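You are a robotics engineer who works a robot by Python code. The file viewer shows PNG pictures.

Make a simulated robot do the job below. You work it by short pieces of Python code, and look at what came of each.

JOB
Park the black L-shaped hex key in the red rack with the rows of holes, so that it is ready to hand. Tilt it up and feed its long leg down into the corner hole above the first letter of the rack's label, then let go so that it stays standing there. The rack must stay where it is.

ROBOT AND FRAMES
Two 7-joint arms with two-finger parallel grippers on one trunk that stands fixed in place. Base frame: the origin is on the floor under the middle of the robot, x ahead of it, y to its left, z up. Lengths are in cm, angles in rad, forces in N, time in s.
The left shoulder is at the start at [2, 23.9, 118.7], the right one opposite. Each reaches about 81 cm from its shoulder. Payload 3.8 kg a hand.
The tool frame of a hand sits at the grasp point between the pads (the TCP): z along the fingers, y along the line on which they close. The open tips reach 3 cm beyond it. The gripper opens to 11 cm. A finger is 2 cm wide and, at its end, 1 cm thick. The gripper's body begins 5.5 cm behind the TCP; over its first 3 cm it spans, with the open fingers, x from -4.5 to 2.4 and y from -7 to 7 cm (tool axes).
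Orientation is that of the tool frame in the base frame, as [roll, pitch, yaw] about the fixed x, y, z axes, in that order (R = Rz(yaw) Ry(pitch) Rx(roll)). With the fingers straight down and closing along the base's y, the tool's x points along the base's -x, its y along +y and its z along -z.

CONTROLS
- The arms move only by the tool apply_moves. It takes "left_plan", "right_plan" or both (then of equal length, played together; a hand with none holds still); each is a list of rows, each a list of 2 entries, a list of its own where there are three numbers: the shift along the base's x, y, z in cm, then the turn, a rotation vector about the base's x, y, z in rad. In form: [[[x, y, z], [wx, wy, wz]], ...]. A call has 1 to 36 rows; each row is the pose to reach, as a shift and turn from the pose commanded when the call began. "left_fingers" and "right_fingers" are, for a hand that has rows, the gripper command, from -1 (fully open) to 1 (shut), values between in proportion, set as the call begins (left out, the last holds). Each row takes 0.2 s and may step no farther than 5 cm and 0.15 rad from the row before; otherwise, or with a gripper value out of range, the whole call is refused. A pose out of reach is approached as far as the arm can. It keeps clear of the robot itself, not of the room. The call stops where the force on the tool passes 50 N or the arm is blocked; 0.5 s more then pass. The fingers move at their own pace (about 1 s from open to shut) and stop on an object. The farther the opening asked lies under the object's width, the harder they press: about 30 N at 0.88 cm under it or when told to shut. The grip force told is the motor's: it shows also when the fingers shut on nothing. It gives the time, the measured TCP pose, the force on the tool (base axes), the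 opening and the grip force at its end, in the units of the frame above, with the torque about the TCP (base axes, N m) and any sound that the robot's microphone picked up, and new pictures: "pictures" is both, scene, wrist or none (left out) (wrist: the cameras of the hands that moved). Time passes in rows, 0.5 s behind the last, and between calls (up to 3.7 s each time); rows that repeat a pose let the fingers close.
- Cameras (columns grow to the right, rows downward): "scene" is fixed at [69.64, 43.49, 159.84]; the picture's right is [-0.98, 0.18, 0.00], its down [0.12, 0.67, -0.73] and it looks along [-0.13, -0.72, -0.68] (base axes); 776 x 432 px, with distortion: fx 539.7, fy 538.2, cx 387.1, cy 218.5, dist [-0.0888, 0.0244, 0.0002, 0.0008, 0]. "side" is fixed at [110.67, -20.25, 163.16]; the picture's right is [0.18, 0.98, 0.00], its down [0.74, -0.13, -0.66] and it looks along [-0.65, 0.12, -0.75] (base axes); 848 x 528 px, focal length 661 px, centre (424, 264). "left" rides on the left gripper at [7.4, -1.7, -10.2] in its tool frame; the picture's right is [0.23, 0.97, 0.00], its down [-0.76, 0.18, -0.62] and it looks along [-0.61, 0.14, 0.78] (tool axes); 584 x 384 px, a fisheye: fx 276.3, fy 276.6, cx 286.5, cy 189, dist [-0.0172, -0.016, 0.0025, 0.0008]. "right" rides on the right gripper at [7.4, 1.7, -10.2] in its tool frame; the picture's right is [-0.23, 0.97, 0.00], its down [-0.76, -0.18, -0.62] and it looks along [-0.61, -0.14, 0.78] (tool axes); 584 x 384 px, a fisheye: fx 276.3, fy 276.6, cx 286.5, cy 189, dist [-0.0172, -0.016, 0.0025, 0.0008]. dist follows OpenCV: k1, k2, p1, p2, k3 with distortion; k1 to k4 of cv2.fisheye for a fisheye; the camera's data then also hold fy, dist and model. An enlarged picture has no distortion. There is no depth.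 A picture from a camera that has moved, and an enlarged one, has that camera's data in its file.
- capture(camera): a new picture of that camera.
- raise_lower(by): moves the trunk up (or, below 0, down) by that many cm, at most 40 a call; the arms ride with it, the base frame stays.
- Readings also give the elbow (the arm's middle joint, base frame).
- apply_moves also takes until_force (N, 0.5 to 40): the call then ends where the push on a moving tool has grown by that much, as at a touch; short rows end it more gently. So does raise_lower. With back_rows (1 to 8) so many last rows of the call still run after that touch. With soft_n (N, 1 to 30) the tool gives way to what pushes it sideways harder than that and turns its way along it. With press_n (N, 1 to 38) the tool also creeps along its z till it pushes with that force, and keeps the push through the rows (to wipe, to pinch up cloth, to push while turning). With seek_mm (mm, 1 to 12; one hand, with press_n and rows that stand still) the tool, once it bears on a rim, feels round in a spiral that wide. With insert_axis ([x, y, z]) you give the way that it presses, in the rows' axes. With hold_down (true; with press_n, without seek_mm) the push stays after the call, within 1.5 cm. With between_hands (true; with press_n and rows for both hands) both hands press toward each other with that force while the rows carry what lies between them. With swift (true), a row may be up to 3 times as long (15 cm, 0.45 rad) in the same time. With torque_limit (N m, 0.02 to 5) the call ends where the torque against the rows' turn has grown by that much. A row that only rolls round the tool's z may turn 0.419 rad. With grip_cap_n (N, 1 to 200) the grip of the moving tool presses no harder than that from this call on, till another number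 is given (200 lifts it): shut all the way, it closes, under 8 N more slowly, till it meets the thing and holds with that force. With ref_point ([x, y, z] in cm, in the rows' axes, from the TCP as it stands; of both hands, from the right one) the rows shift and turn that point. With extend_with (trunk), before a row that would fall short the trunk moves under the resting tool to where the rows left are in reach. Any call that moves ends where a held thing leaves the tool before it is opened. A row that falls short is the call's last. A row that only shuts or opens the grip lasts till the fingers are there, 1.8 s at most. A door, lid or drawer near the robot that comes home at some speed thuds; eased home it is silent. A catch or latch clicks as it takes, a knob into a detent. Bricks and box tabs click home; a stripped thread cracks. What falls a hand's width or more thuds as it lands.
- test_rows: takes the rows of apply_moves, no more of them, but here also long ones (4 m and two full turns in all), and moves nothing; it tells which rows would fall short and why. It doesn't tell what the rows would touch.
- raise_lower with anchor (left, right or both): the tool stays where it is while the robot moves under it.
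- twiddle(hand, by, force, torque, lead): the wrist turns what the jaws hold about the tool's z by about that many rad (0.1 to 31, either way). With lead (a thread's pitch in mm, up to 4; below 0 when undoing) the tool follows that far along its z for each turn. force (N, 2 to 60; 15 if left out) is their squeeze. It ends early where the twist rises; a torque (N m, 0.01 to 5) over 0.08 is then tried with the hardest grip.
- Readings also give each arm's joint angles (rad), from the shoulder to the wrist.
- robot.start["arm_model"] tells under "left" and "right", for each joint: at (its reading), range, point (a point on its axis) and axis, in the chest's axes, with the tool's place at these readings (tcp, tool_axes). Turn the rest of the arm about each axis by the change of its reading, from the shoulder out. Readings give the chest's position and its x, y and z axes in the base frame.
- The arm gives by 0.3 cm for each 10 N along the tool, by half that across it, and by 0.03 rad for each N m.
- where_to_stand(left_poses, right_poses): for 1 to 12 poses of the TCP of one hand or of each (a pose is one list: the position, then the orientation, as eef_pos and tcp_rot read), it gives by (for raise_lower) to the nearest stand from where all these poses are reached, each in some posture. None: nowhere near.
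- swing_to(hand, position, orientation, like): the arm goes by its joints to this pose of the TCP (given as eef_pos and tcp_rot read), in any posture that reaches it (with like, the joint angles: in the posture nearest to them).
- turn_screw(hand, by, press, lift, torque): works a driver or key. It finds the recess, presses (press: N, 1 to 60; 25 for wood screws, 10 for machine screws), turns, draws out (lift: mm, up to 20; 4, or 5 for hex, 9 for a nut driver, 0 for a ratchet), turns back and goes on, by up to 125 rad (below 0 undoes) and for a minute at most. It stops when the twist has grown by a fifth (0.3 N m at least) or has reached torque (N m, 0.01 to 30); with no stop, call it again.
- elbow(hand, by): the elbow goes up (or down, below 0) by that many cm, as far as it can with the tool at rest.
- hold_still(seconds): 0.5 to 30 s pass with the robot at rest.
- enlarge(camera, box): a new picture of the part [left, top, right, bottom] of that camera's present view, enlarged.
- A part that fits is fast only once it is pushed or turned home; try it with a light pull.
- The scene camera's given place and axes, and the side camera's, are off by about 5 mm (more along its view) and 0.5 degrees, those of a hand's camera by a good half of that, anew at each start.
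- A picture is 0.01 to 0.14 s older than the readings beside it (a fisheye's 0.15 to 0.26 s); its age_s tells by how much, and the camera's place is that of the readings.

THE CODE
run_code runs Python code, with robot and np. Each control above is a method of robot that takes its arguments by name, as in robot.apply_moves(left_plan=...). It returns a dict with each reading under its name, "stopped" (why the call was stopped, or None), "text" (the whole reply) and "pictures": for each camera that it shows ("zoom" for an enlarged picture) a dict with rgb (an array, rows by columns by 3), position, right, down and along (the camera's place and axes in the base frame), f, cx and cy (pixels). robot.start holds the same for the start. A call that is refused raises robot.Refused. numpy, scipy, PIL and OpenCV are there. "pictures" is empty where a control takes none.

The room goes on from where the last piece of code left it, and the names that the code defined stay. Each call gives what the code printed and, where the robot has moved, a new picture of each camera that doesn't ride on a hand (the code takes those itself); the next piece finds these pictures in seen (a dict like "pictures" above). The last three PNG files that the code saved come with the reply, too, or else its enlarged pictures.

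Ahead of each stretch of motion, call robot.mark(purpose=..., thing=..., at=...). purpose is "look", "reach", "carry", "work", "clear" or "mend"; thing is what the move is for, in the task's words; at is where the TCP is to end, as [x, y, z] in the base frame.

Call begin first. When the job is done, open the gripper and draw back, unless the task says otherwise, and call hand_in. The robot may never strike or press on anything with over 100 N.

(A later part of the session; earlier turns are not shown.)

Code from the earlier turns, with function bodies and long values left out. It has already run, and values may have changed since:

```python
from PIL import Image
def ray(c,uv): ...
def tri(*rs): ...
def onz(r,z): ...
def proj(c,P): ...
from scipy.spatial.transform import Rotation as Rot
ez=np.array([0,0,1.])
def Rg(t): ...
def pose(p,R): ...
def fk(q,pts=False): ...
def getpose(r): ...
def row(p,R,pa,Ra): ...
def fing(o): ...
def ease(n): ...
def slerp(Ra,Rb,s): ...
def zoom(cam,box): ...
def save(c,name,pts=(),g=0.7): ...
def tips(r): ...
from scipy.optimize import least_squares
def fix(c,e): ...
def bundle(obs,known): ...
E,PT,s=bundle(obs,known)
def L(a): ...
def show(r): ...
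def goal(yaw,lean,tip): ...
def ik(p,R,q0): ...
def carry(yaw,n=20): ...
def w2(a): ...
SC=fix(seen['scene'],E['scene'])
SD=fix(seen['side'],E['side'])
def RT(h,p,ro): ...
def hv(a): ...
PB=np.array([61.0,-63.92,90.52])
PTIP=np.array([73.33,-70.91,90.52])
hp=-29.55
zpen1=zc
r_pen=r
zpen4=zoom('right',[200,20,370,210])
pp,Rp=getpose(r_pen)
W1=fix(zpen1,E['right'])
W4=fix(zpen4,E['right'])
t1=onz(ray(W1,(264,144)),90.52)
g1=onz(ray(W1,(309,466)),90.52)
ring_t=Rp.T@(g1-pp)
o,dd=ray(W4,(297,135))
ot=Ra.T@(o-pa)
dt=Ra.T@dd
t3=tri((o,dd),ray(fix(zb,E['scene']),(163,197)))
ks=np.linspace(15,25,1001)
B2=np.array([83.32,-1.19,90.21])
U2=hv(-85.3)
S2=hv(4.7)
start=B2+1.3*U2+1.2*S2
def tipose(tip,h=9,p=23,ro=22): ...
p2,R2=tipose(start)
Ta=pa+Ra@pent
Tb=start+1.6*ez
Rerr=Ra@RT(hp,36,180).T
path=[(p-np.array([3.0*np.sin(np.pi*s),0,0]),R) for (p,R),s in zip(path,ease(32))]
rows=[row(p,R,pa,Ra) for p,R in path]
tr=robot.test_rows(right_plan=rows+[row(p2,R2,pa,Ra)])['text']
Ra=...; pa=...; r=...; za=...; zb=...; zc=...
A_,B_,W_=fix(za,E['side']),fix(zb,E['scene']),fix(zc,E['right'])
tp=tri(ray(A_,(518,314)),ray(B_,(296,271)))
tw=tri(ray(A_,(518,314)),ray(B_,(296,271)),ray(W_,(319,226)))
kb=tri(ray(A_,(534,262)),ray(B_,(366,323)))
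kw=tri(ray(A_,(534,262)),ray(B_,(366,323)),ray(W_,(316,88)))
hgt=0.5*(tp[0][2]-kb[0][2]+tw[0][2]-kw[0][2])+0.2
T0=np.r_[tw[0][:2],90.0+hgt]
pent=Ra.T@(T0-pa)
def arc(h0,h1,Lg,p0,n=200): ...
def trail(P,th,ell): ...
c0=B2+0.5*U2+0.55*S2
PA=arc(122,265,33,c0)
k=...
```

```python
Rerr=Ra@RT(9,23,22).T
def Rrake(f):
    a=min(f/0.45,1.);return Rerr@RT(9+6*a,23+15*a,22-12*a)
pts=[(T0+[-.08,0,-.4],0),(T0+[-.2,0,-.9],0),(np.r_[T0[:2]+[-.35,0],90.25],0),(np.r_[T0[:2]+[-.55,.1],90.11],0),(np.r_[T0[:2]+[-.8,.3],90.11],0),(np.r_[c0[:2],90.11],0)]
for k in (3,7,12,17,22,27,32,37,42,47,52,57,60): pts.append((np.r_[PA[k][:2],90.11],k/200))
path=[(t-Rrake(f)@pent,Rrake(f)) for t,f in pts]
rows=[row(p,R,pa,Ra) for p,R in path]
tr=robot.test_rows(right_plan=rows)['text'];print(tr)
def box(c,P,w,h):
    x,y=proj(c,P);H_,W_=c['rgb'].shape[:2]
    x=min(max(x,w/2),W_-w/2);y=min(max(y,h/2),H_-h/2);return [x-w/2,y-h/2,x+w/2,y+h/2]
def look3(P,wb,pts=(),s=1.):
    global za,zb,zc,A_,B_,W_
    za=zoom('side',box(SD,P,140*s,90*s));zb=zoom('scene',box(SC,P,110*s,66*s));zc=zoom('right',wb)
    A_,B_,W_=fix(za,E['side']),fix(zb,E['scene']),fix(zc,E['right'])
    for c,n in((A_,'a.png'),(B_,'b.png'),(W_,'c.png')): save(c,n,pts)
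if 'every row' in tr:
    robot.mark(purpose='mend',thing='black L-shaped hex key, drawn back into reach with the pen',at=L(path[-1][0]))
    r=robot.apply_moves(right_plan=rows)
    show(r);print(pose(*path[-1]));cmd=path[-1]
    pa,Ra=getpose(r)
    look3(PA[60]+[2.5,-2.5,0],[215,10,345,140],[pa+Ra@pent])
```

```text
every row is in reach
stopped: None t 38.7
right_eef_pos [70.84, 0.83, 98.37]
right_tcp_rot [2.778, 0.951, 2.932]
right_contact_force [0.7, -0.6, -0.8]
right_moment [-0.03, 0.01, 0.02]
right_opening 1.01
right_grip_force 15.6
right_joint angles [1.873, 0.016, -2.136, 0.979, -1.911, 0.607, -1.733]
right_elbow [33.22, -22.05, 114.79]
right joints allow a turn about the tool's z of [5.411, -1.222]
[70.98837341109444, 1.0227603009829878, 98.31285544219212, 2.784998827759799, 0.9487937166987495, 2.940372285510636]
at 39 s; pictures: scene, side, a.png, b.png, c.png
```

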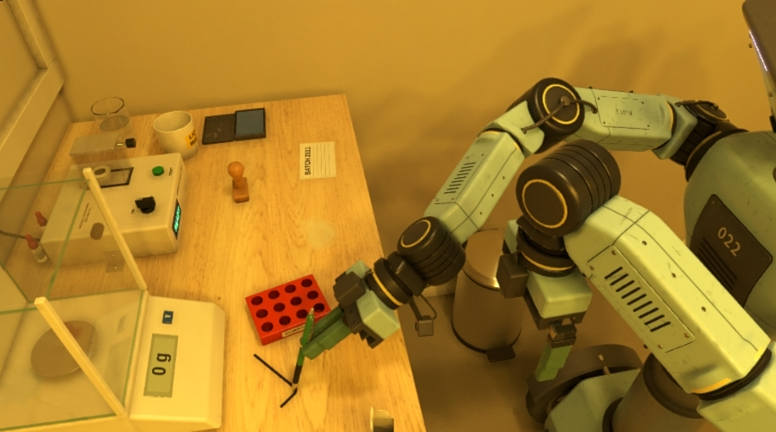

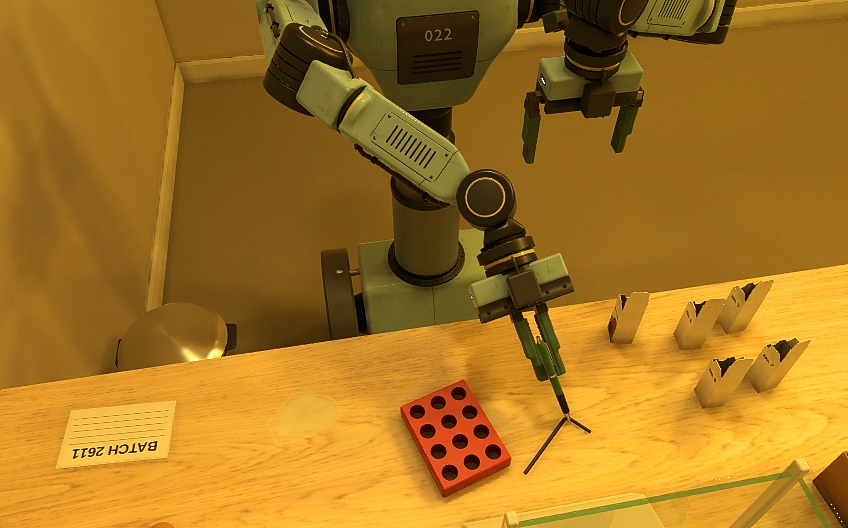

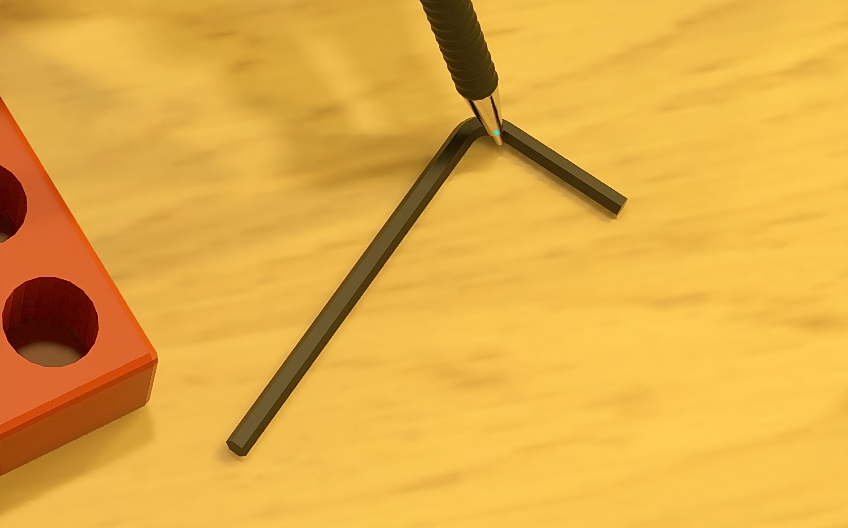

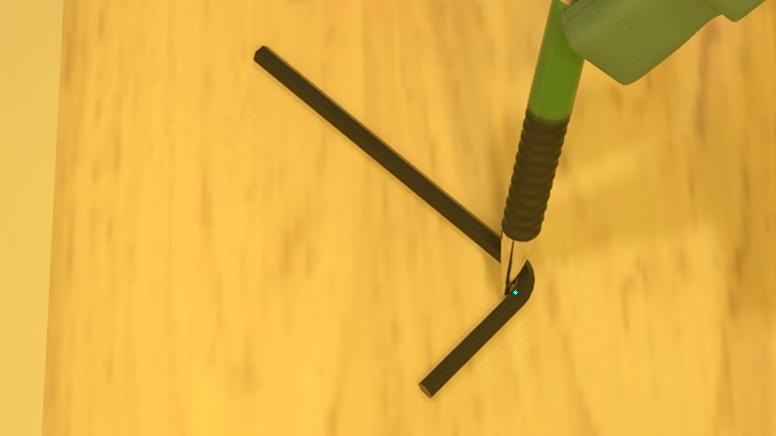

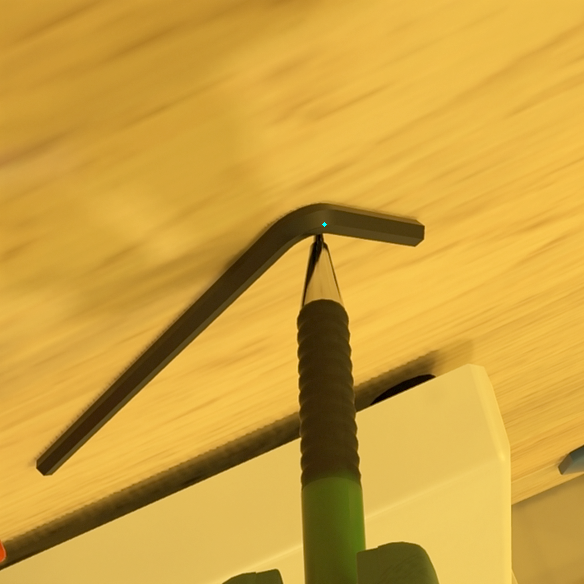

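```python
def keypose(tipP,shortP):
    # bend and heading of the long leg from the two ends (legs 9.22 and 3.34, short leg to the left of the long one)
    dv=shortP-tipP;a=np.degrees(np.arctan2(dv[1],dv[0]))-np.degrees(np.arctan2(3.34,-9.22))
    return 0.5*(tipP-9.22*hv(a)+shortP-3.34*hv(a+90)),(a+180)%360-180,np.linalg.norm(dv)
print(keypose(onz(ray(A_,(236,448)),90.2),onz(ray(A_,(621,207)),90.2)),tri(ray(A_,(499,143)),ray(B_,(507,295))))
path=[]
for k in [63,68]+list(range(74,159,7))+[163,165]:
    R=Rrake(k/200);path.append((np.r_[PA[k][:2],90.11]-R@pent,R))
rows=[row(p,R,*cmd) for p,R in path]
tr=robot.test_rows(right_plan=rows+[row(np.r_[PA[200][:2],90.11]-R@pent,R,*cmd)])['text'];print(tr)
if 'every row' in tr:
    robot.mark(purpose='mend',thing='black L-shaped hex key, drawn back into reach with the pen',at=L(path[-1][0]))
    r=robot.apply_moves(right_plan=rows)
    show(r);print(pose(*path[-1]));cmd=path[-1]
    pa,Ra=getpose(r)
    look3(PA[165]+[2.5,1.5,0],[215,10,375,140],[pa+Ra@pent],1.15)
```

```text
(array([75.572,  3.715, 90.2  ]), np.float64(-49.027364844421015), np.float64(9.8057866330965)) (array([76.224,  3.942, 90.116]), [np.float64(0.0084119437162454), np.float64(0.008411943716257458)])
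every row is in reach
stopped: None t 42.5
right_eef_pos [57.09, -5.04, 98.92]
right_tcp_rot [2.919, 0.888, 3.121]
right_contact_force [0.7, 0.2, 0.0]
right_moment [0.0, 0.01, 0.01]
right_opening 1.0
right_grip_force 15.5
right_joint angles [2.142, 0.358, -2.176, 1.792, -2.143, 0.785, -1.408]
right_elbow [29.13, -32.79, 122.0]
right joints allow a turn about the tool's z of [5.411, -1.92]
[56.92053148927306, -4.837983394727507, 98.87389360836241, 2.9223710032660764, 0.8865947939256853, 3.125245995840519]
at 42 s; pictures: scene, side, a.png, b.png, c.png
```

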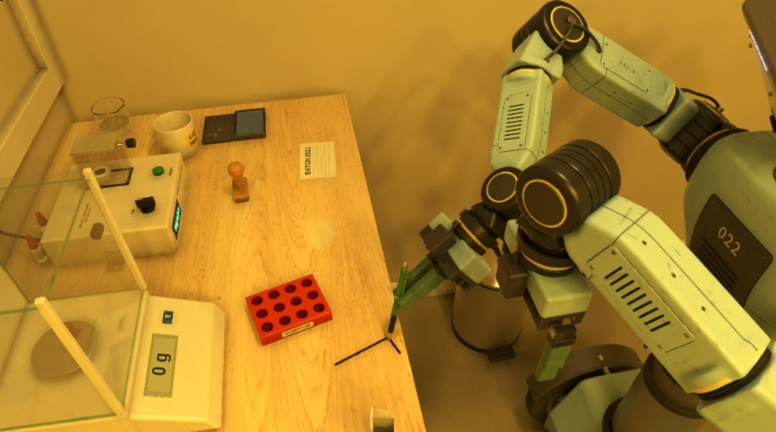

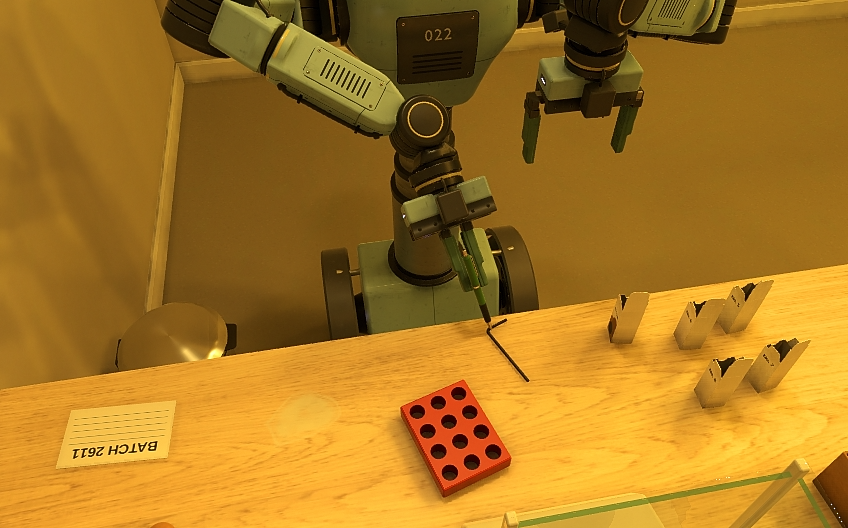

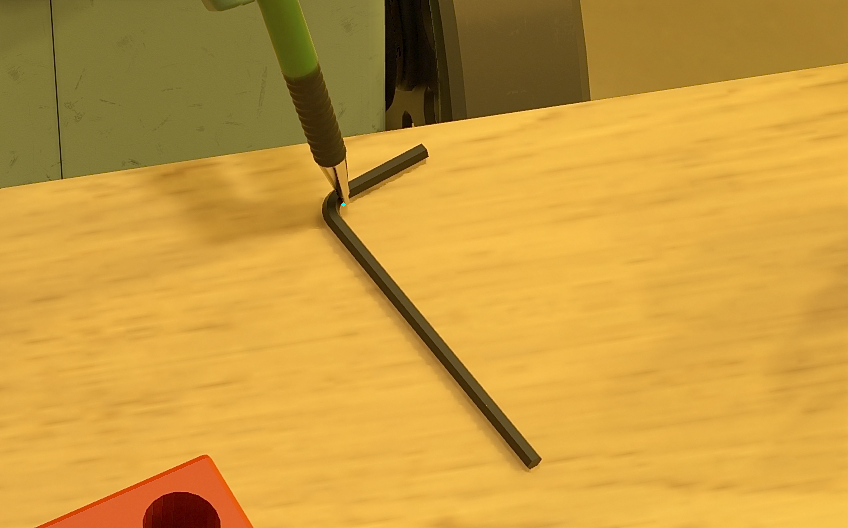

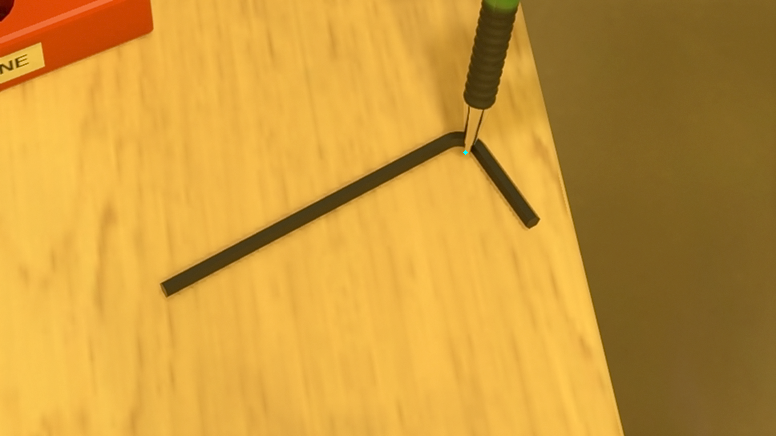

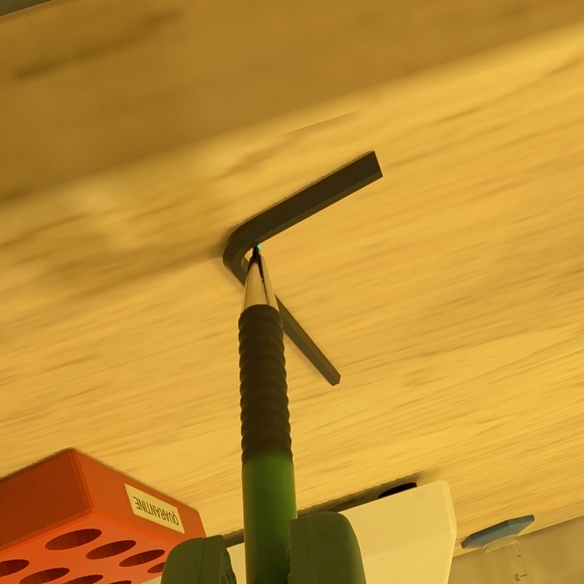

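```python
kp=keypose(onz(ray(A_,(535,464)),90.2),onz(ray(A_,(425,150)),90.2));kp2=keypose(onz(ray(B_,(164,290)),90.2),onz(ray(B_,(533,223)),90.2))
print(kp,kp2,tri(ray(A_,(346,204)),ray(B_,(468,152))))
print('edge',[onz(ray(B_,p),89.65) for p in ((522,10),(573,223),(622,430))],[onz(ray(A_,p),89.85) for p in ((0,186),(425,123),(845,63))])
def j5best(p,R,zs):
    best=None
    for q3 in np.linspace(-2.55,-1.0,17):
        def f(x):
            q=np.r_[x[:2],q3,x[2:]];a,b=fk(q);return np.r_[a+[0.1,0,zs]-p,30*Rot.from_matrix(b@R.T).as_rotvec()]
        s=least_squares(f,[1.6,0.3,1.6,-2.9,1.2,0.3])
        q=np.r_[s.x[:2],q3,s.x[2:]]
        if s.cost<1e-4 and q[5]>0 and q[1]>-0.4 and (best is None or q[4]>best[4]): best=q
    return best
for zs in (106.55,100.5):
  for yk in (-4,-8):
    for h in (0,-8,-15):
        R=RT(h,0,90);print(zs,yk,h,j5best(np.array([58.6,yk,90.3])-3*R[:,2],R,zs))
for h0,h1,Lg in ((245,265,6),(250,275,7),(255,272,8),(255,275,10)):
    P=arc(h0,h1,Lg,PA[165]);print(h0,h1,Lg,P[-1],trail(P,kp[1]+180,7.8)[-1]-180)
```

```text
(array([61.348, -2.746, 90.2  ]), np.float64(20.9349573410139), np.float64(9.880566601463011)) (array([61.3  , -2.834, 90.2  ]), np.float64(21.335993491812246), np.float64(9.837855090845766)) (array([61.407, -2.166, 90.203]), [np.float64(0.047489130388731565), np.float64(0.047489130388724085)])
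edge [array([58.946, -6.94 , 89.65 ]), array([58.943,  0.126, 89.65 ]), array([58.954,  6.234, 89.65 ])] [array([ 58.979, -11.019,  89.85 ]), array([58.997,  0.708, 89.85 ]), array([59.089, 12.626, 89.85 ])]
106.55 -4 0 [ 1.918 -0.062 -2.55   1.809 -2.9    1.549  1.017]
106.55 -4 -8 [ 1.923 -0.162 -2.55   1.734 -2.698  1.594  1.025]
106.55 -4 -15 [ 1.918 -0.239 -2.55   1.648 -2.534  1.622  1.015]
106.55 -8 0 [ 1.907  0.078 -2.55   1.883 -3.018  1.561  0.985]
106.55 -8 -8 [ 1.914 -0.029 -2.55   1.82  -2.811  1.622  1.01 ]
106.55 -8 -15 [ 1.915 -0.114 -2.55   1.746 -2.637  1.654  1.019]
100.5 -4 0 [ 2.118 -0.079 -2.55   1.892 -2.786  1.465  1.041]
100.5 -4 -8 [ 2.128 -0.184 -2.55   1.816 -2.578  1.501  1.044]
100.5 -4 -15 [ 2.125 -0.263 -2.55   1.731 -2.409  1.525  1.024]
100.5 -8 0 [ 2.098  0.071 -2.55   1.967 -2.909  1.486  0.997]
100.5 -8 -8 [ 2.111 -0.043 -2.55   1.903 -2.697  1.539  1.021]
100.5 -8 -15 [ 2.114 -0.132 -2.55   1.828 -2.521  1.567  1.024]
245 265 6 [59.703 -7.8   90.12 ] 49.05172802692363
250 275 7 [60.342 -8.919 90.12 ] 56.244744230443416
255 272 8 [60.346 -9.953 90.12 ] 59.874436815037086
255 275 10 [ 60.381 -11.945  90.12 ] 66.87313571919151
at 42 s; pictures: none, as the robot has not moved
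```

```python
PC=arc(245,266.5,6.8,PA[165]);print(PC[-1],trail(PC,kp[1]+180,7.8)[-1]-180)
R=Rrake(1)
path=[(np.r_[PC[int(round(200*s))][:2],90.08]-R@pent,R) for s in ease(11)]
rows=[row(p,R,*cmd) for p,R in path]
tr=robot.test_rows(right_plan=rows)['text'];print(tr)
if 'every row' in tr:
    robot.mark(purpose='mend',thing='black L-shaped hex key, drawn back into reach with the pen',at=L(path[-1][0]))
    r=robot.apply_moves(right_plan=rows)
    show(r);print(pose(*path[-1]));cmd=path[-1]
    pa,Ra=getpose(r)
    look3(PC[-1]+[1.5,3,0],[185,0,415,150],[pa+Ra@pent],1.0)
```

```text
[59.584 -8.586 90.12 ] 52.1538054140384
every row is in reach
stopped: None t 45.0
right_eef_pos [55.24, -11.46, 98.88]
right_tcp_rot [2.921, 0.888, 3.123]
right_contact_force [-0.6, 0.9, 0.6]
right_moment [0.0, 0.0, -0.04]
right_opening 1.0
right_grip_force 15.8
right_joint angles [2.161, 0.576, -2.185, 1.941, -2.194, 0.789, -1.485]
right_elbow [26.4, -39.43, 121.12]
right joints allow a turn about the tool's z of [5.585, -1.92]
[55.256492112910514, -11.390154111979662, 98.84389360836241, 2.9223710032660764, 0.8865947939256853, 3.125245995840519]
at 45 s; pictures: scene, side, a.png, b.png, c.png
```

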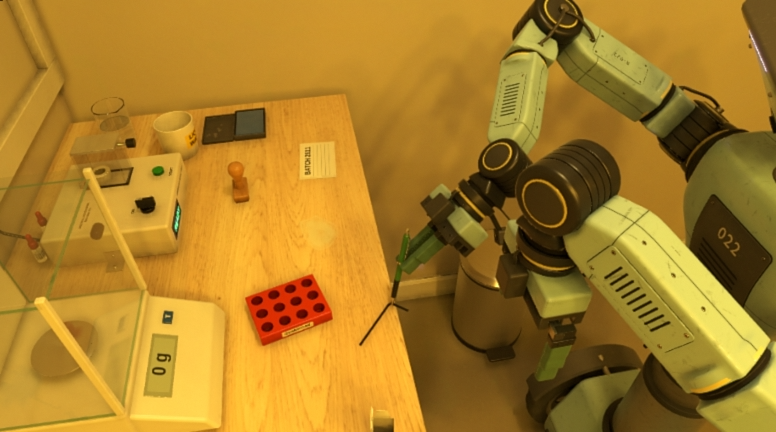

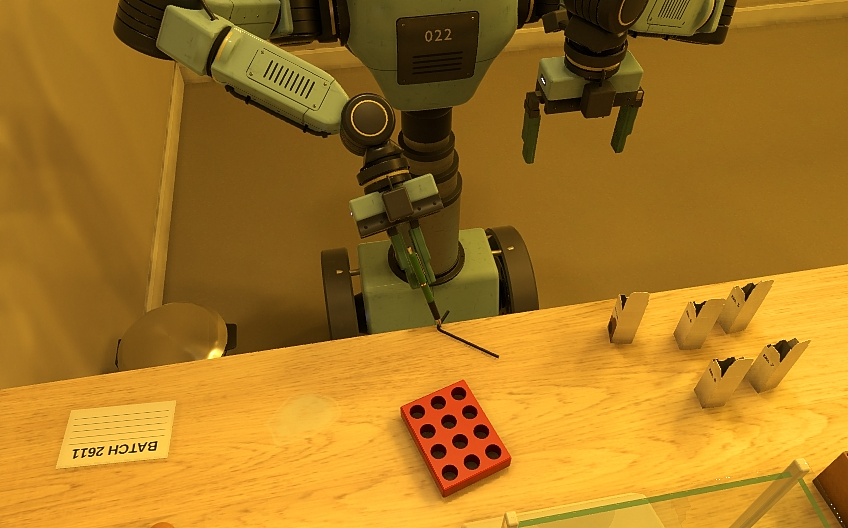

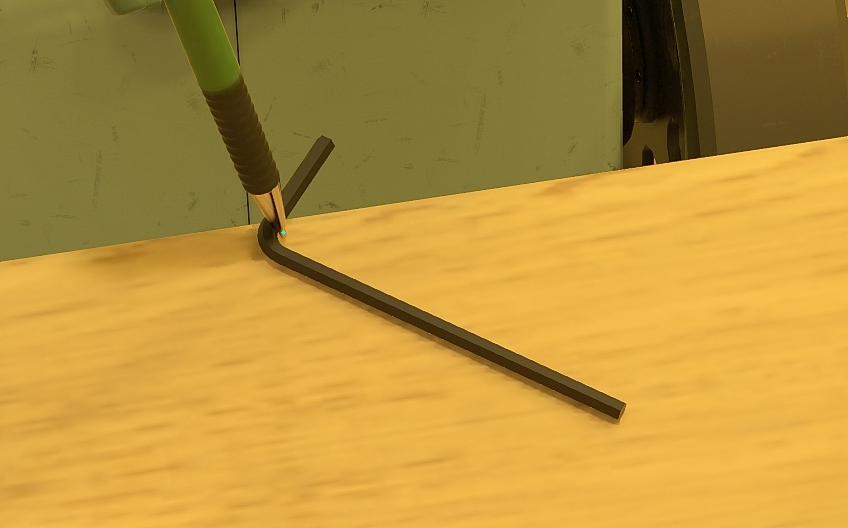

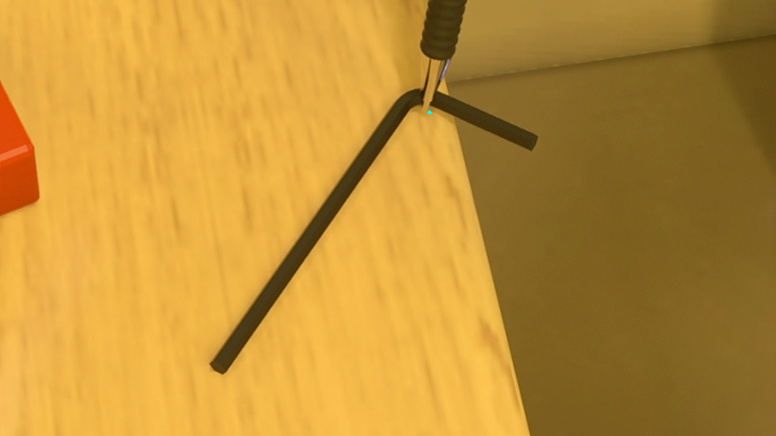

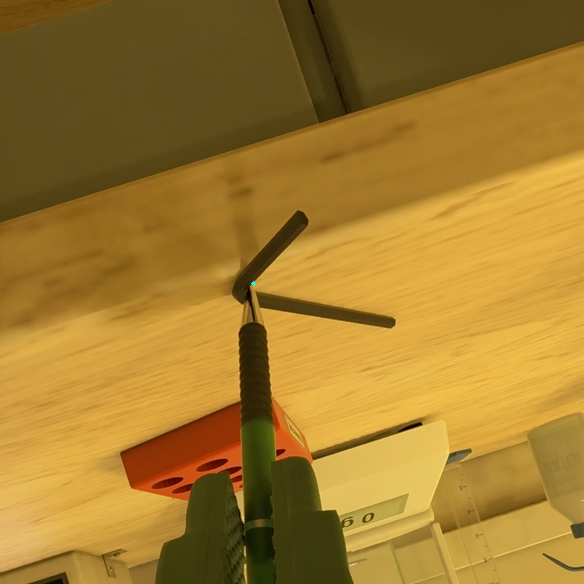

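```python
kt=tri(ray(A_,(622,412)),ray(B_,(218,367)),ray(W_,(392,322)));ks_=tri(ray(A_,(327,141)),ray(B_,(535,143)),ray(W_,(302,217)))
print(kt,ks_,keypose(kt[0],ks_[0]))
assert abs(kt[0][2]-ks_[0][2])<0.25
pc,Rc=cmd
pdir=Rc@(pent-ring_t);pdir/=np.linalg.norm(pdir)
Rb=Rot.from_euler('z',5,degrees=True).as_matrix()@Rp
pb=(pp+Rp@ring_t)-Rb@ring_t
path=[(pc-0.25*pdir+0.12*hv(75),Rc),(pc-0.9*pdir+0.25*hv(75),Rc),(pc-1.9*pdir+0.3*hv(75),Rc)]
p1=path[-1][0];Ta=p1+Rc@pent;pe=pb+0.9*ez;Tb=pe+Rb@pent
Ea=Rc@RT(15,38,10).T;Eb=Rb@RT(hp+5,36,180).T
n=30;sp=np.minimum(np.minimum(np.arange(1,n+1),np.arange(n,0,-1))/6,1);ss=np.cumsum(sp)/sp.sum()
for s in ss:
    s=min(s,1.)
    R=slerp(Ea,Eb,s)@RT(15+(hp+5-15)*s,38-2*s,10+170*s)
    p=p1+(pe-p1)*s
    p[2]=Ta[2]+(Tb[2]-Ta[2])*s+3.0*max(np.sin(np.pi*s),0)**0.5-(R@pent)[2]
    path.append((p,R))
rows=[row(p,R,*cmd) for p,R in path]
tr=robot.test_rows(right_plan=rows+[row(pb,Rb,*cmd)])['text'];print(tr)
if 'every row' in tr:
    robot.mark(purpose='mend',thing='pen, put back in its place',at=L(pb))
    r=robot.apply_moves(right_plan=rows)
    show(r);print(pose(*path[-1]));cmd=path[-1]
    pa,Ra=getpose(r)
    zpen5=zoom('right',[200,20,370,210])
    Image.fromarray(np.hstack([z['rgb'][:,130:470] for z in (zpen4,zpen5)])).save('c.png')
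    save(fix(zoom('scene',[282,85,352,135]),E['scene']),'b.png',[PB,PTIP])
```

```text
(array([65.763, -2.229, 90.194]), [np.float64(0.038401085979976955), np.float64(0.05045721344780674), np.float64(0.03614407998870547)]) (array([57.214, -7.201, 90.136]), [np.float64(0.07322530025572588), np.float64(0.047825016240219544), np.float64(0.04911698310184887)]) (array([59.812, -9.322, 90.165]), np.float64(50.095627907091625), np.float64(9.889590944703768))
right hand would fall short: row 29 (row 29: joint 7 at its end (1 is at the shoulder); short by 1.2 cm and 3.944 rad; another posture of the arm reaches the last pose; with extend_with the robot looks for a place from which the rows are in reach)
at 45 s; pictures: scene, side
```

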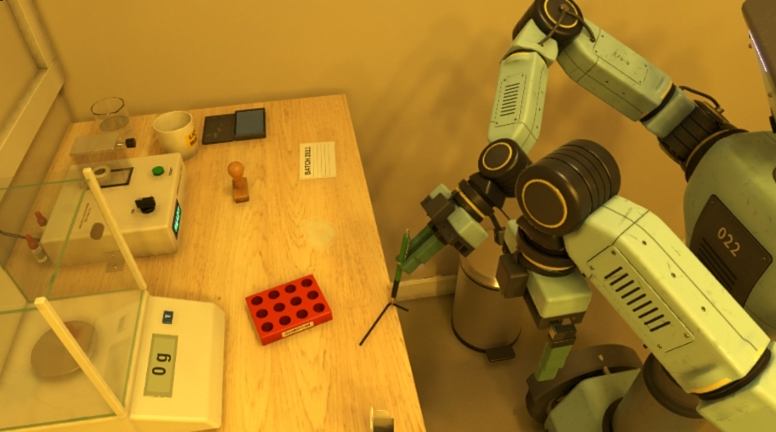

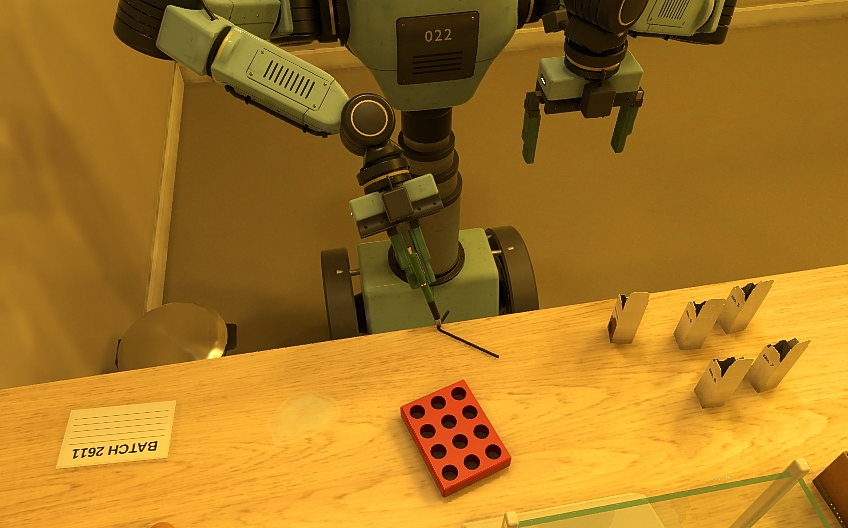

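```python
def mkrows(path,ref):
    out=[];prev=np.zeros(3)
    for p,R in path:
        w=Rot.from_matrix(R@ref[1].T).as_rotvec();n=np.linalg.norm(w)
        if n>1e-6:
            w2_=w*(1-2*np.pi/n)
            if np.linalg.norm(w2_-prev)<np.linalg.norm(w-prev): w=w2_
        prev=w;out.append([L(p-ref[0]),L(w)])
    return out
print([np.round(x[1],2) for x in rows[27:30]])
rows=mkrows(path,cmd)
tr=robot.test_rows(right_plan=mkrows(path+[(pb,Rb)],cmd))['text'];print(tr)
if 'every row' in tr:
    robot.mark(purpose='mend',thing='pen, put back in its place',at=L(pb))
    r=robot.apply_moves(right_plan=rows)
    show(r);print(pose(*path[-1]));cmd=path[-1]
    pa,Ra=getpose(r)
    zpen5=zoom('right',[200,20,370,210])
    Image.fromarray(np.hstack([z['rgb'][:,130:470] for z in (zpen4,zpen5)])).save('c.png')
    save(fix(zoom('scene',[282,85,352,135]),E['scene']),'b.png',[PB,PTIP])
```

```text
[array([ 2.37, -0.13, -1.92]), array([-2.45,  0.16,  1.93]), array([-2.4 ,  0.17,  1.85])]
every row is in reach
stopped: None t 52.2
right_eef_pos [64.5, -66.82, 93.51]
right_tcp_rot [-3.141, -0.951, -0.435]
right_contact_force [-0.6, -0.2, 0.5]
right_moment [0.0, 0.01, 0.01]
right_opening 1.0
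right_grip_force 15.6
right_joint angles [1.627, 0.953, -1.822, 0.658, -1.585, 0.532, 0.243]
right_elbow [23.05, -48.51, 106.82]
right joints allow a turn about the tool's z of [2.793, -3.142]
[64.46263552933446, -66.70374468632379, 93.50000003319913, 3.139, -0.9490000000000001, -0.4257335374002835]
at 52 s; pictures: scene, side, c.png, b.png
```

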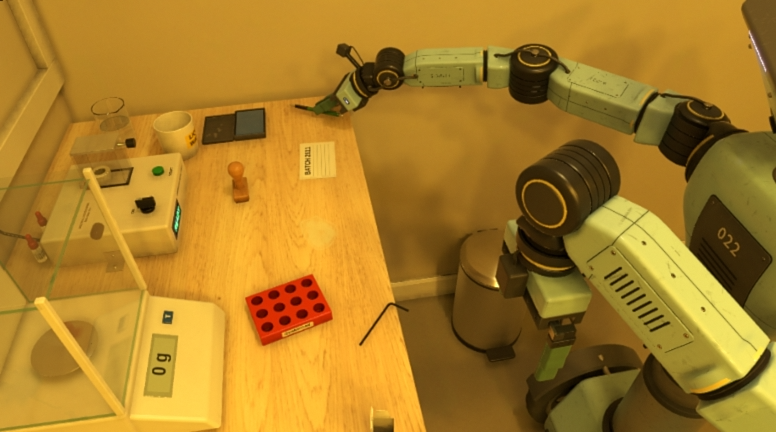

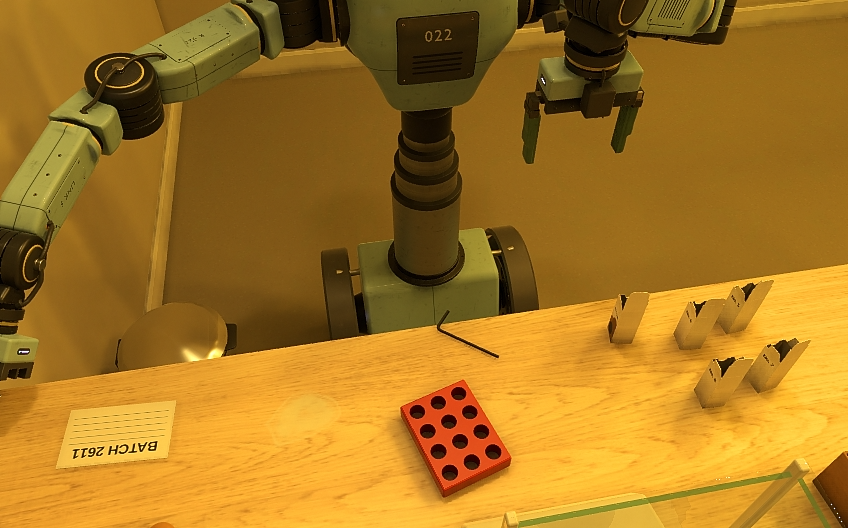

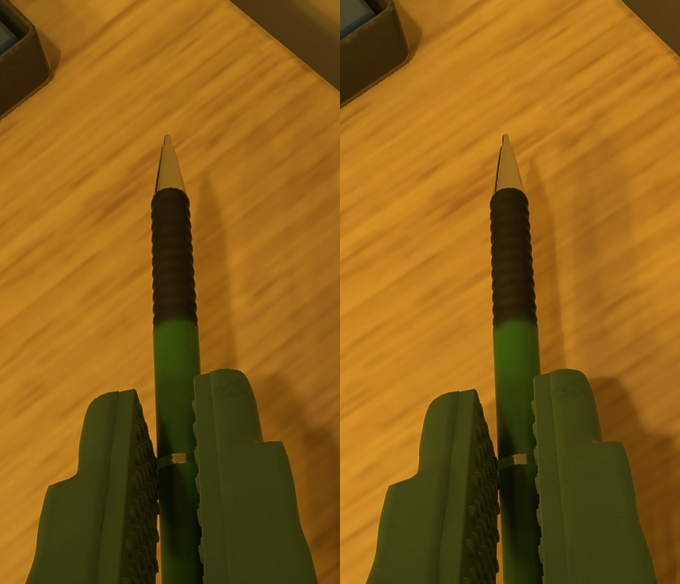

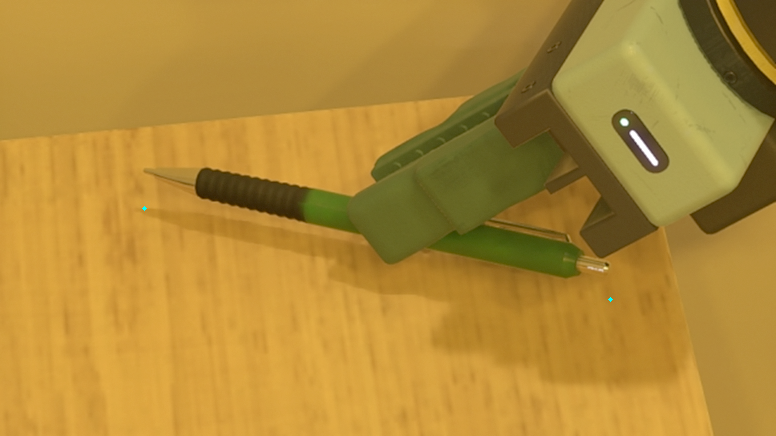

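```python
robot.mark(purpose='mend',thing='pen, put back in its place',at=L(pb))
rows=[[[0,0,-z],[0,0,0]] for z in [0.25,0.5,0.66]+[0.66+0.06*k for k in range(1,10)]]
r=robot.apply_moves(right_plan=rows,until_force=2.0)
show(r)
if r['stopped']:
    robot.mark(purpose='clear',thing='pen',at=L(r['right_eef_pos']))
    r=robot.apply_moves(right_plan=[[[0,0,0],[0,0,0]]],right_fingers=fing(2.6))
    show(r)
zpen6=zoom('right',[200,20,370,210])
Image.fromarray(np.hstack([z['rgb'][:,130:470] for z in (zpen1,zpen6)])).save('c.png')
save(fix(zoom('scene',[282,85,352,135]),E['scene']),'b.png',[PB,PTIP])
```

```text
stopped: stopped in row 10 (right hand): the force on the tool changed by as much as was asked; the commanded pose now lies on the row's line, as far along as the tool got t 54.7
right_eef_pos [64.46, -66.74, 92.71]
right_tcp_rot [-3.142, -0.949, -0.433]
right_contact_force [0.8, 0.2, 0.4]
right_moment [0.01, 0.08, 0.03]
right_opening 1.0
right_grip_force 15.5
right_joint angles [1.607, 0.949, -1.82, 0.653, -1.585, 0.517, 0.248]
right_elbow [23.43, -48.27, 106.7]
right joints allow a turn about the tool's z of [2.793, -3.142]
stopped: None t 55.2
left_mean force [-0.3, -0.34, 0.05]
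right_eef_pos [64.46, -66.74, 92.7]
right_tcp_rot [-3.142, -0.949, -0.433]
right_contact_force [-1.3, 0.4, 0.5]
right_mean force [0.12, 0.18, 0.01]
right_moment [0.0, 0.0, 0.01]
right_opening 2.62
right_grip_force 0.0
right_joint angles [1.607, 0.949, -1.82, 0.654, -1.585, 0.517, 0.248]
right_elbow [23.43, -48.27, 106.7]
right joints allow a turn about the tool's z of [2.793, -3.142]
at 55 s; pictures: scene, side, c.png, b.png
```

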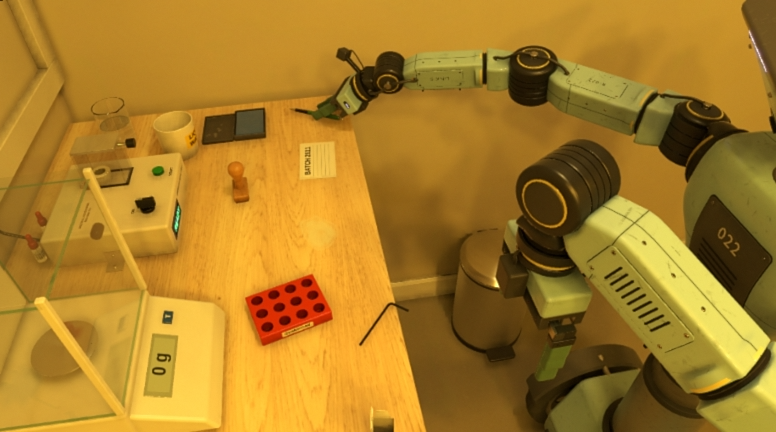

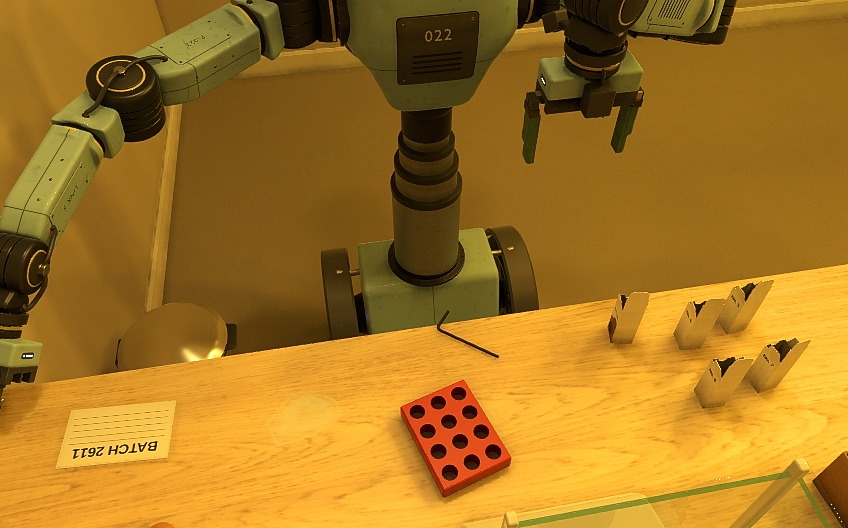

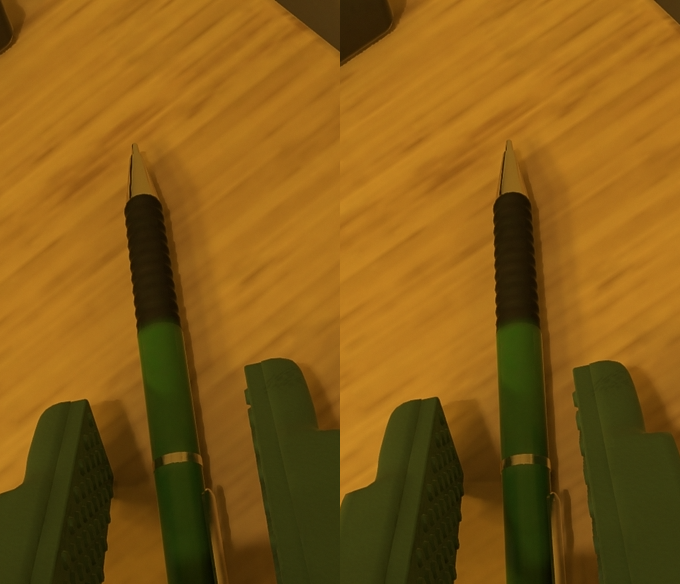

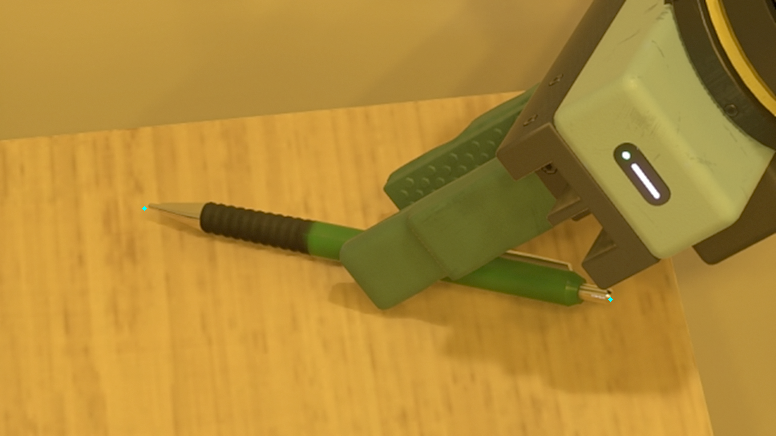

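```python
from scipy.interpolate import PchipInterpolator as PC_
pa,Ra=getpose(r)
def trap(n,a=5):
    sp=np.minimum(np.minimum(np.arange(1,n+1),np.arange(n,0,-1))/a,1);return np.minimum(np.cumsum(sp)/sp.sum(),1)
def spline(W,n,Ra,a=5):
    W=np.array(W,float);d=np.r_[0,np.cumsum(np.linalg.norm(np.diff(W*[1,1,1,.3,.3,.3],axis=0),axis=1))];f=PC_(d/d[-1],W)
    Ea=Ra@RT(*W[0,3:]).T
    return [(f(s)[:3],slerp(Ea,np.eye(3),s)@RT(*f(s)[3:])) for s in trap(n,a)]
RK=RT(-15,0,90);pK=np.array([58.46,-7.87,90.25])-3*RK[:,2];pre=pK-3*RK[:,2]
W=[[*pa,hp+5,36,180],[*(pa+[-0.7,0.4,2.6]),hp+5,36,180],[61,-58,98.5,-26,34,168],[55,-36,98,-28,27,122],[52.5,-18,93.5,-24,12,94],[*pre,-15,0,90]]
path=spline(W,27,Ra)
for p,R in path[::2]:
    body=[p+R@np.array([x,y,z]) for x in(-4.5,2.4) for y in(-7,7) for z in(-5.5,-12)]
    lo=min(body,key=lambda b:b[2])
    print(p,'tip',p+3*R[:,2],'low',lo,'cam',p+R@[8.2,1.9,-11.2])
more=[(pK,RK),(pK+3*ez,RK),(np.array([63,-7,102.]),RT(-10,10,55)),(np.array([75,-6.5,104.5]),RT(0,25,0)),(np.array([75,-6.5,101]),RT(0,25,0))]
print(robot.test_rows(right_plan=mkrows(path+more,(pa,Ra)))['text'])
```

```text
[ 64.298 -66.709  93.411] tip [ 66.511 -67.733  91.663] low [ 60.8   -57.378  92.955] cam [ 59.575 -66.614 106.601]
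[ 63.46  -65.951  95.875] tip [ 65.674 -66.977  94.129] low [ 59.942 -56.63   95.391] cam [ 58.752 -65.82  109.07 ]
[ 61.844 -61.049  98.106] tip [ 64.072 -62.124  96.407] low [ 57.815 -52.015  96.822] cam [ 57.42  -59.878 111.348]
[ 60.187 -55.346  98.492] tip [ 62.438 -56.47   96.858] low [ 55.396 -46.907  96.183] cam [ 56.122 -52.706 111.637]
[ 58.582 -50.111  98.431] tip [ 60.853 -51.277  96.856] low [ 52.917 -42.58   95.16 ] cam [ 54.876 -45.818 111.243]
[ 57.067 -44.884  98.314] tip [ 59.363 -46.09   96.806] low [ 50.513 -38.572  94.228] cam [ 53.595 -38.821 110.458]
[ 55.742 -39.619  98.144] tip [ 58.072 -40.861  96.719] low [ 48.43  -34.694  93.476] cam [ 52.262 -31.895 109.302]
[ 54.676 -34.273  97.862] tip [ 57.057 -35.543  96.55 ] low [ 46.843 -30.736  92.801] cam [ 50.906 -25.161 107.814]
[ 53.65  -28.867  96.769] tip [ 56.121 -30.143  95.644] low [ 45.495 -26.953  91.353] cam [ 49.184 -18.49  105.055]
[ 52.825 -23.392  95.11 ] tip [ 55.406 -24.644  94.231] low [ 44.64  -23.086  89.417] cam [ 47.433 -12.131 101.466]
[ 52.5   -17.824  93.454] tip [ 55.183 -19.018  92.841] low [ 44.59  -18.698  87.439] cam [46.213 -6.214 98.14 ]
[ 52.522 -12.129  91.902] tip [ 55.317 -13.168  91.579] low [ 45.163 -14.04   85.444] cam [45.134 -0.681 95.166]
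[52.602 -8.071 90.754] tip [55.474 -8.932 90.654] low [ 45.825 -10.721  83.931] cam [44.295  2.977 93.041]
[52.664 -6.317 90.25 ] tip [55.562 -7.094 90.25 ] low [46.187 -9.24  83.25 ] cam [43.968  4.502 92.15 ]
every row is in reach
at 55 s; pictures: scene, side
```

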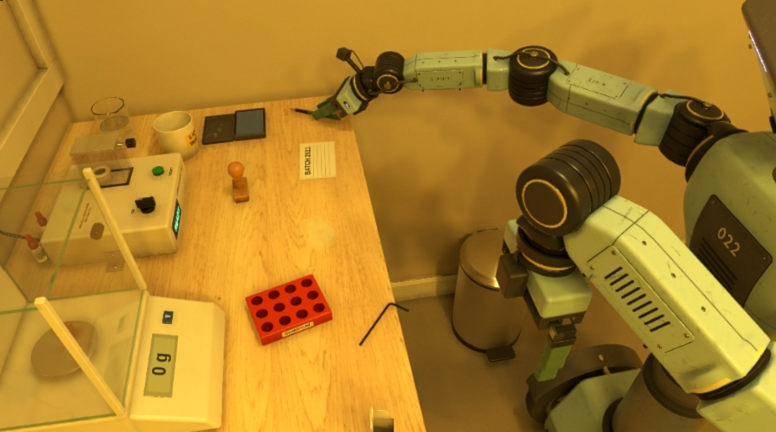

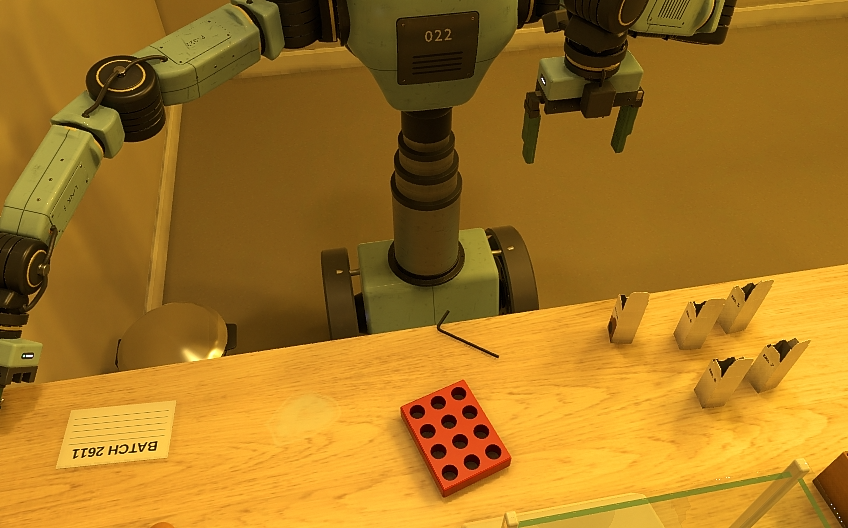

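```python
W=[[*pa,hp+5,36,180],[*(pa+[-0.7,0.4,2.6]),hp+5,36,180],[61,-58,98.5,-26,34,168],[54.5,-36,98,-28,27,122],[51,-16,93,-24,11,93],[*pre,-15,0,90]]
path=spline(W,28,Ra)
tr=robot.test_rows(right_plan=mkrows(path+more,(pa,Ra)))['text'];print(tr)
if 'every row' in tr:
    robot.mark(purpose='reach',thing='black L-shaped hex key',at=L(pK))
    r=robot.apply_moves(right_plan=mkrows(path,(pa,Ra)))
    show(r);print(pose(*path[-1]));cmd=path[-1]
    pa,Ra=getpose(r)
    look3(np.array([58.5,-6.5,90.2]),[230,20,390,180],tips(r)+[ks_[0],kt[0]],1.0)
```

```text
every row is in reach
stopped: None t 61.2
right_eef_pos [52.63, -6.32, 90.07]
right_tcp_rot [1.571, 0.005, 1.305]
right_contact_force [-0.4, -0.4, 0.2]
right_moment [-0.03, 0.02, 0.02]
right_opening 2.62
right_grip_force 0.0
right_joint angles [1.812, -0.007, -2.386, 1.826, -2.768, 1.824, 0.873]
right_elbow [33.77, -21.73, 112.29]
right joints allow a turn about the tool's z of [2.094, -4.014]
[52.66444504226559, -6.317085729384877, 90.25, 1.5707963267948966, -2.220446049250313e-16, 1.308996938995747]
at 61 s; pictures: scene, side, a.png, b.png, c.png
```

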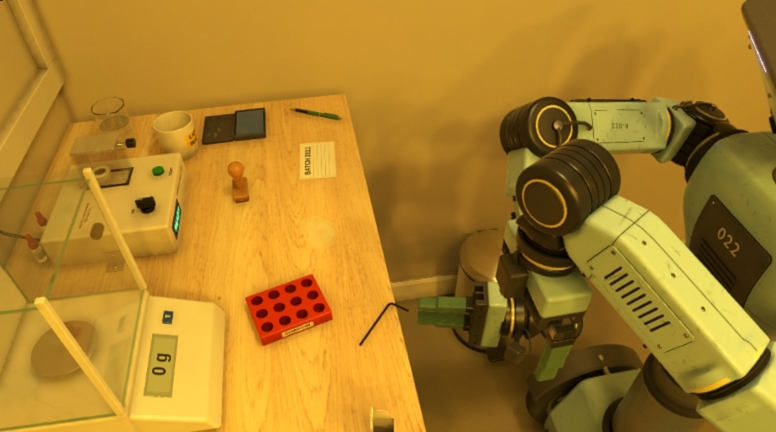

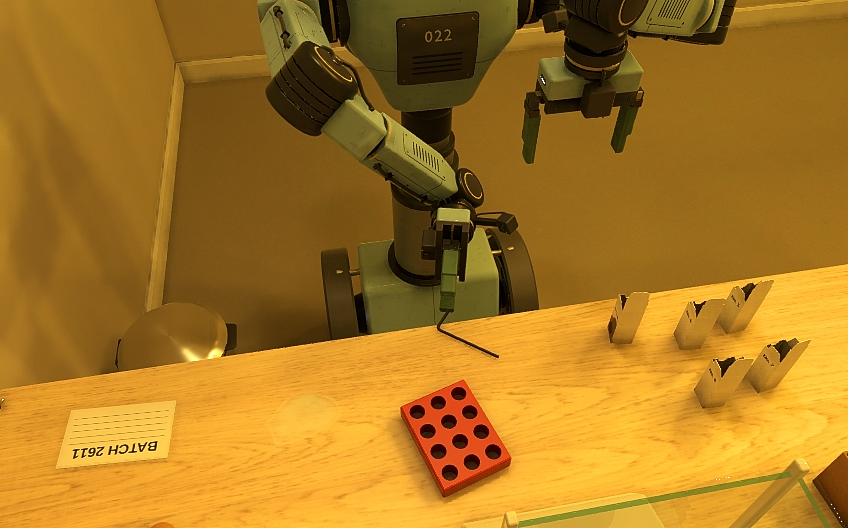

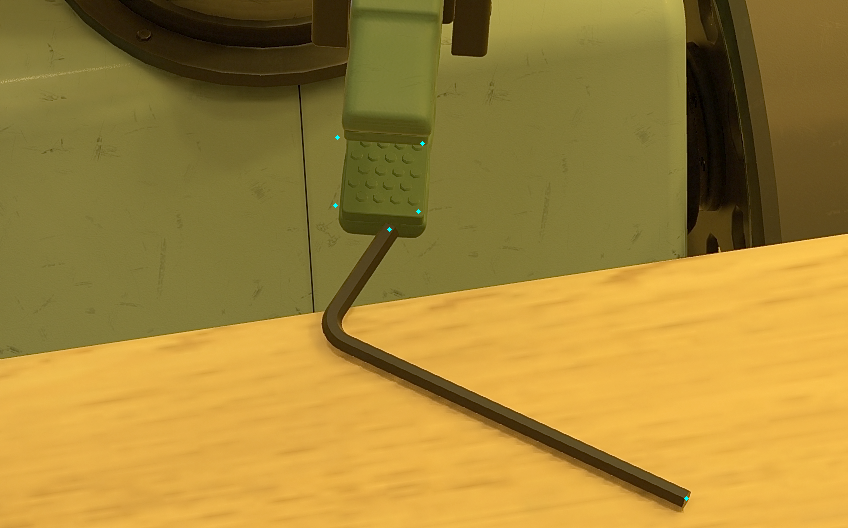

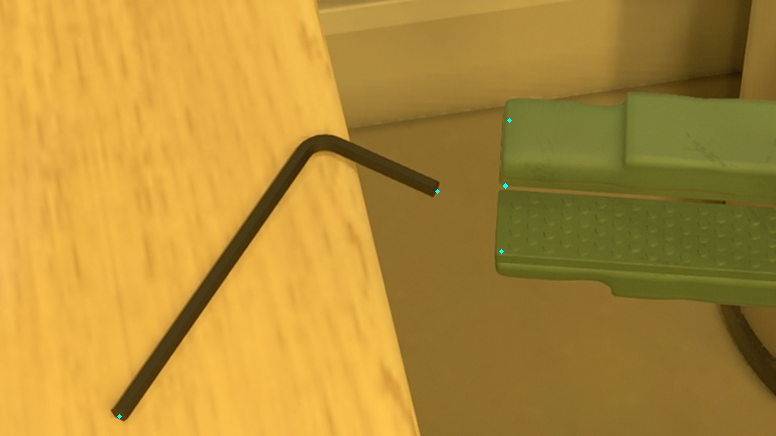

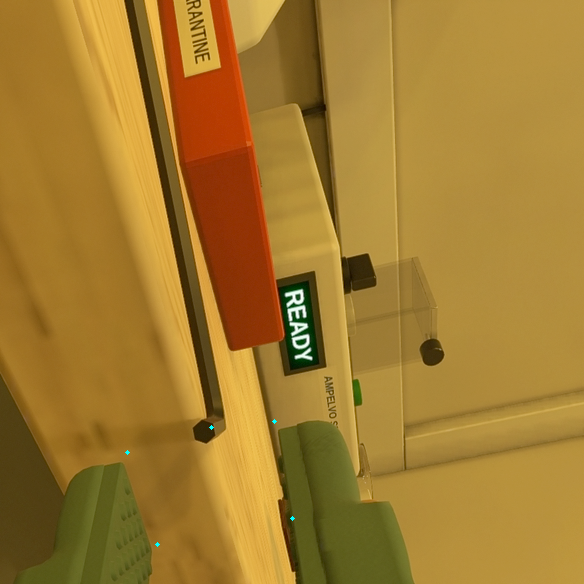

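```python
d=np.array([2.82,-0.9,0.08])
robot.mark(purpose='reach',thing='black L-shaped hex key',at=L(pa+d))
r=robot.apply_moves(right_plan=[[L(d*s),[0,0,0]] for s in (.15,.31,.47,.63,.78,.9,.97,1)],right_fingers=fing(2.0),until_force=3)
show(r);cmd=(cmd[0]+d,cmd[1]);pa,Ra=getpose(r)
look3(np.array([59,-6.5,90.2]),[235,70,345,180],tips(r)+[ks_[0],kt[0]],0.8)
```

```text
stopped: None t 63.2
right_eef_pos [55.49, -7.23, 90.29]
right_tcp_rot [1.572, 0.005, 1.305]
right_contact_force [-0.1, 0.1, -0.6]
right_moment [0.0, 0.03, 0.0]
right_opening 2.09
right_grip_force 0.0
right_joint angles [1.815, 0.014, -2.403, 1.749, -2.789, 1.731, 0.853]
right_elbow [33.87, -22.24, 112.15]
right joints allow a turn about the tool's z of [2.094, -4.014]
at 63 s; pictures: scene, side, a.png, b.png, c.png
```

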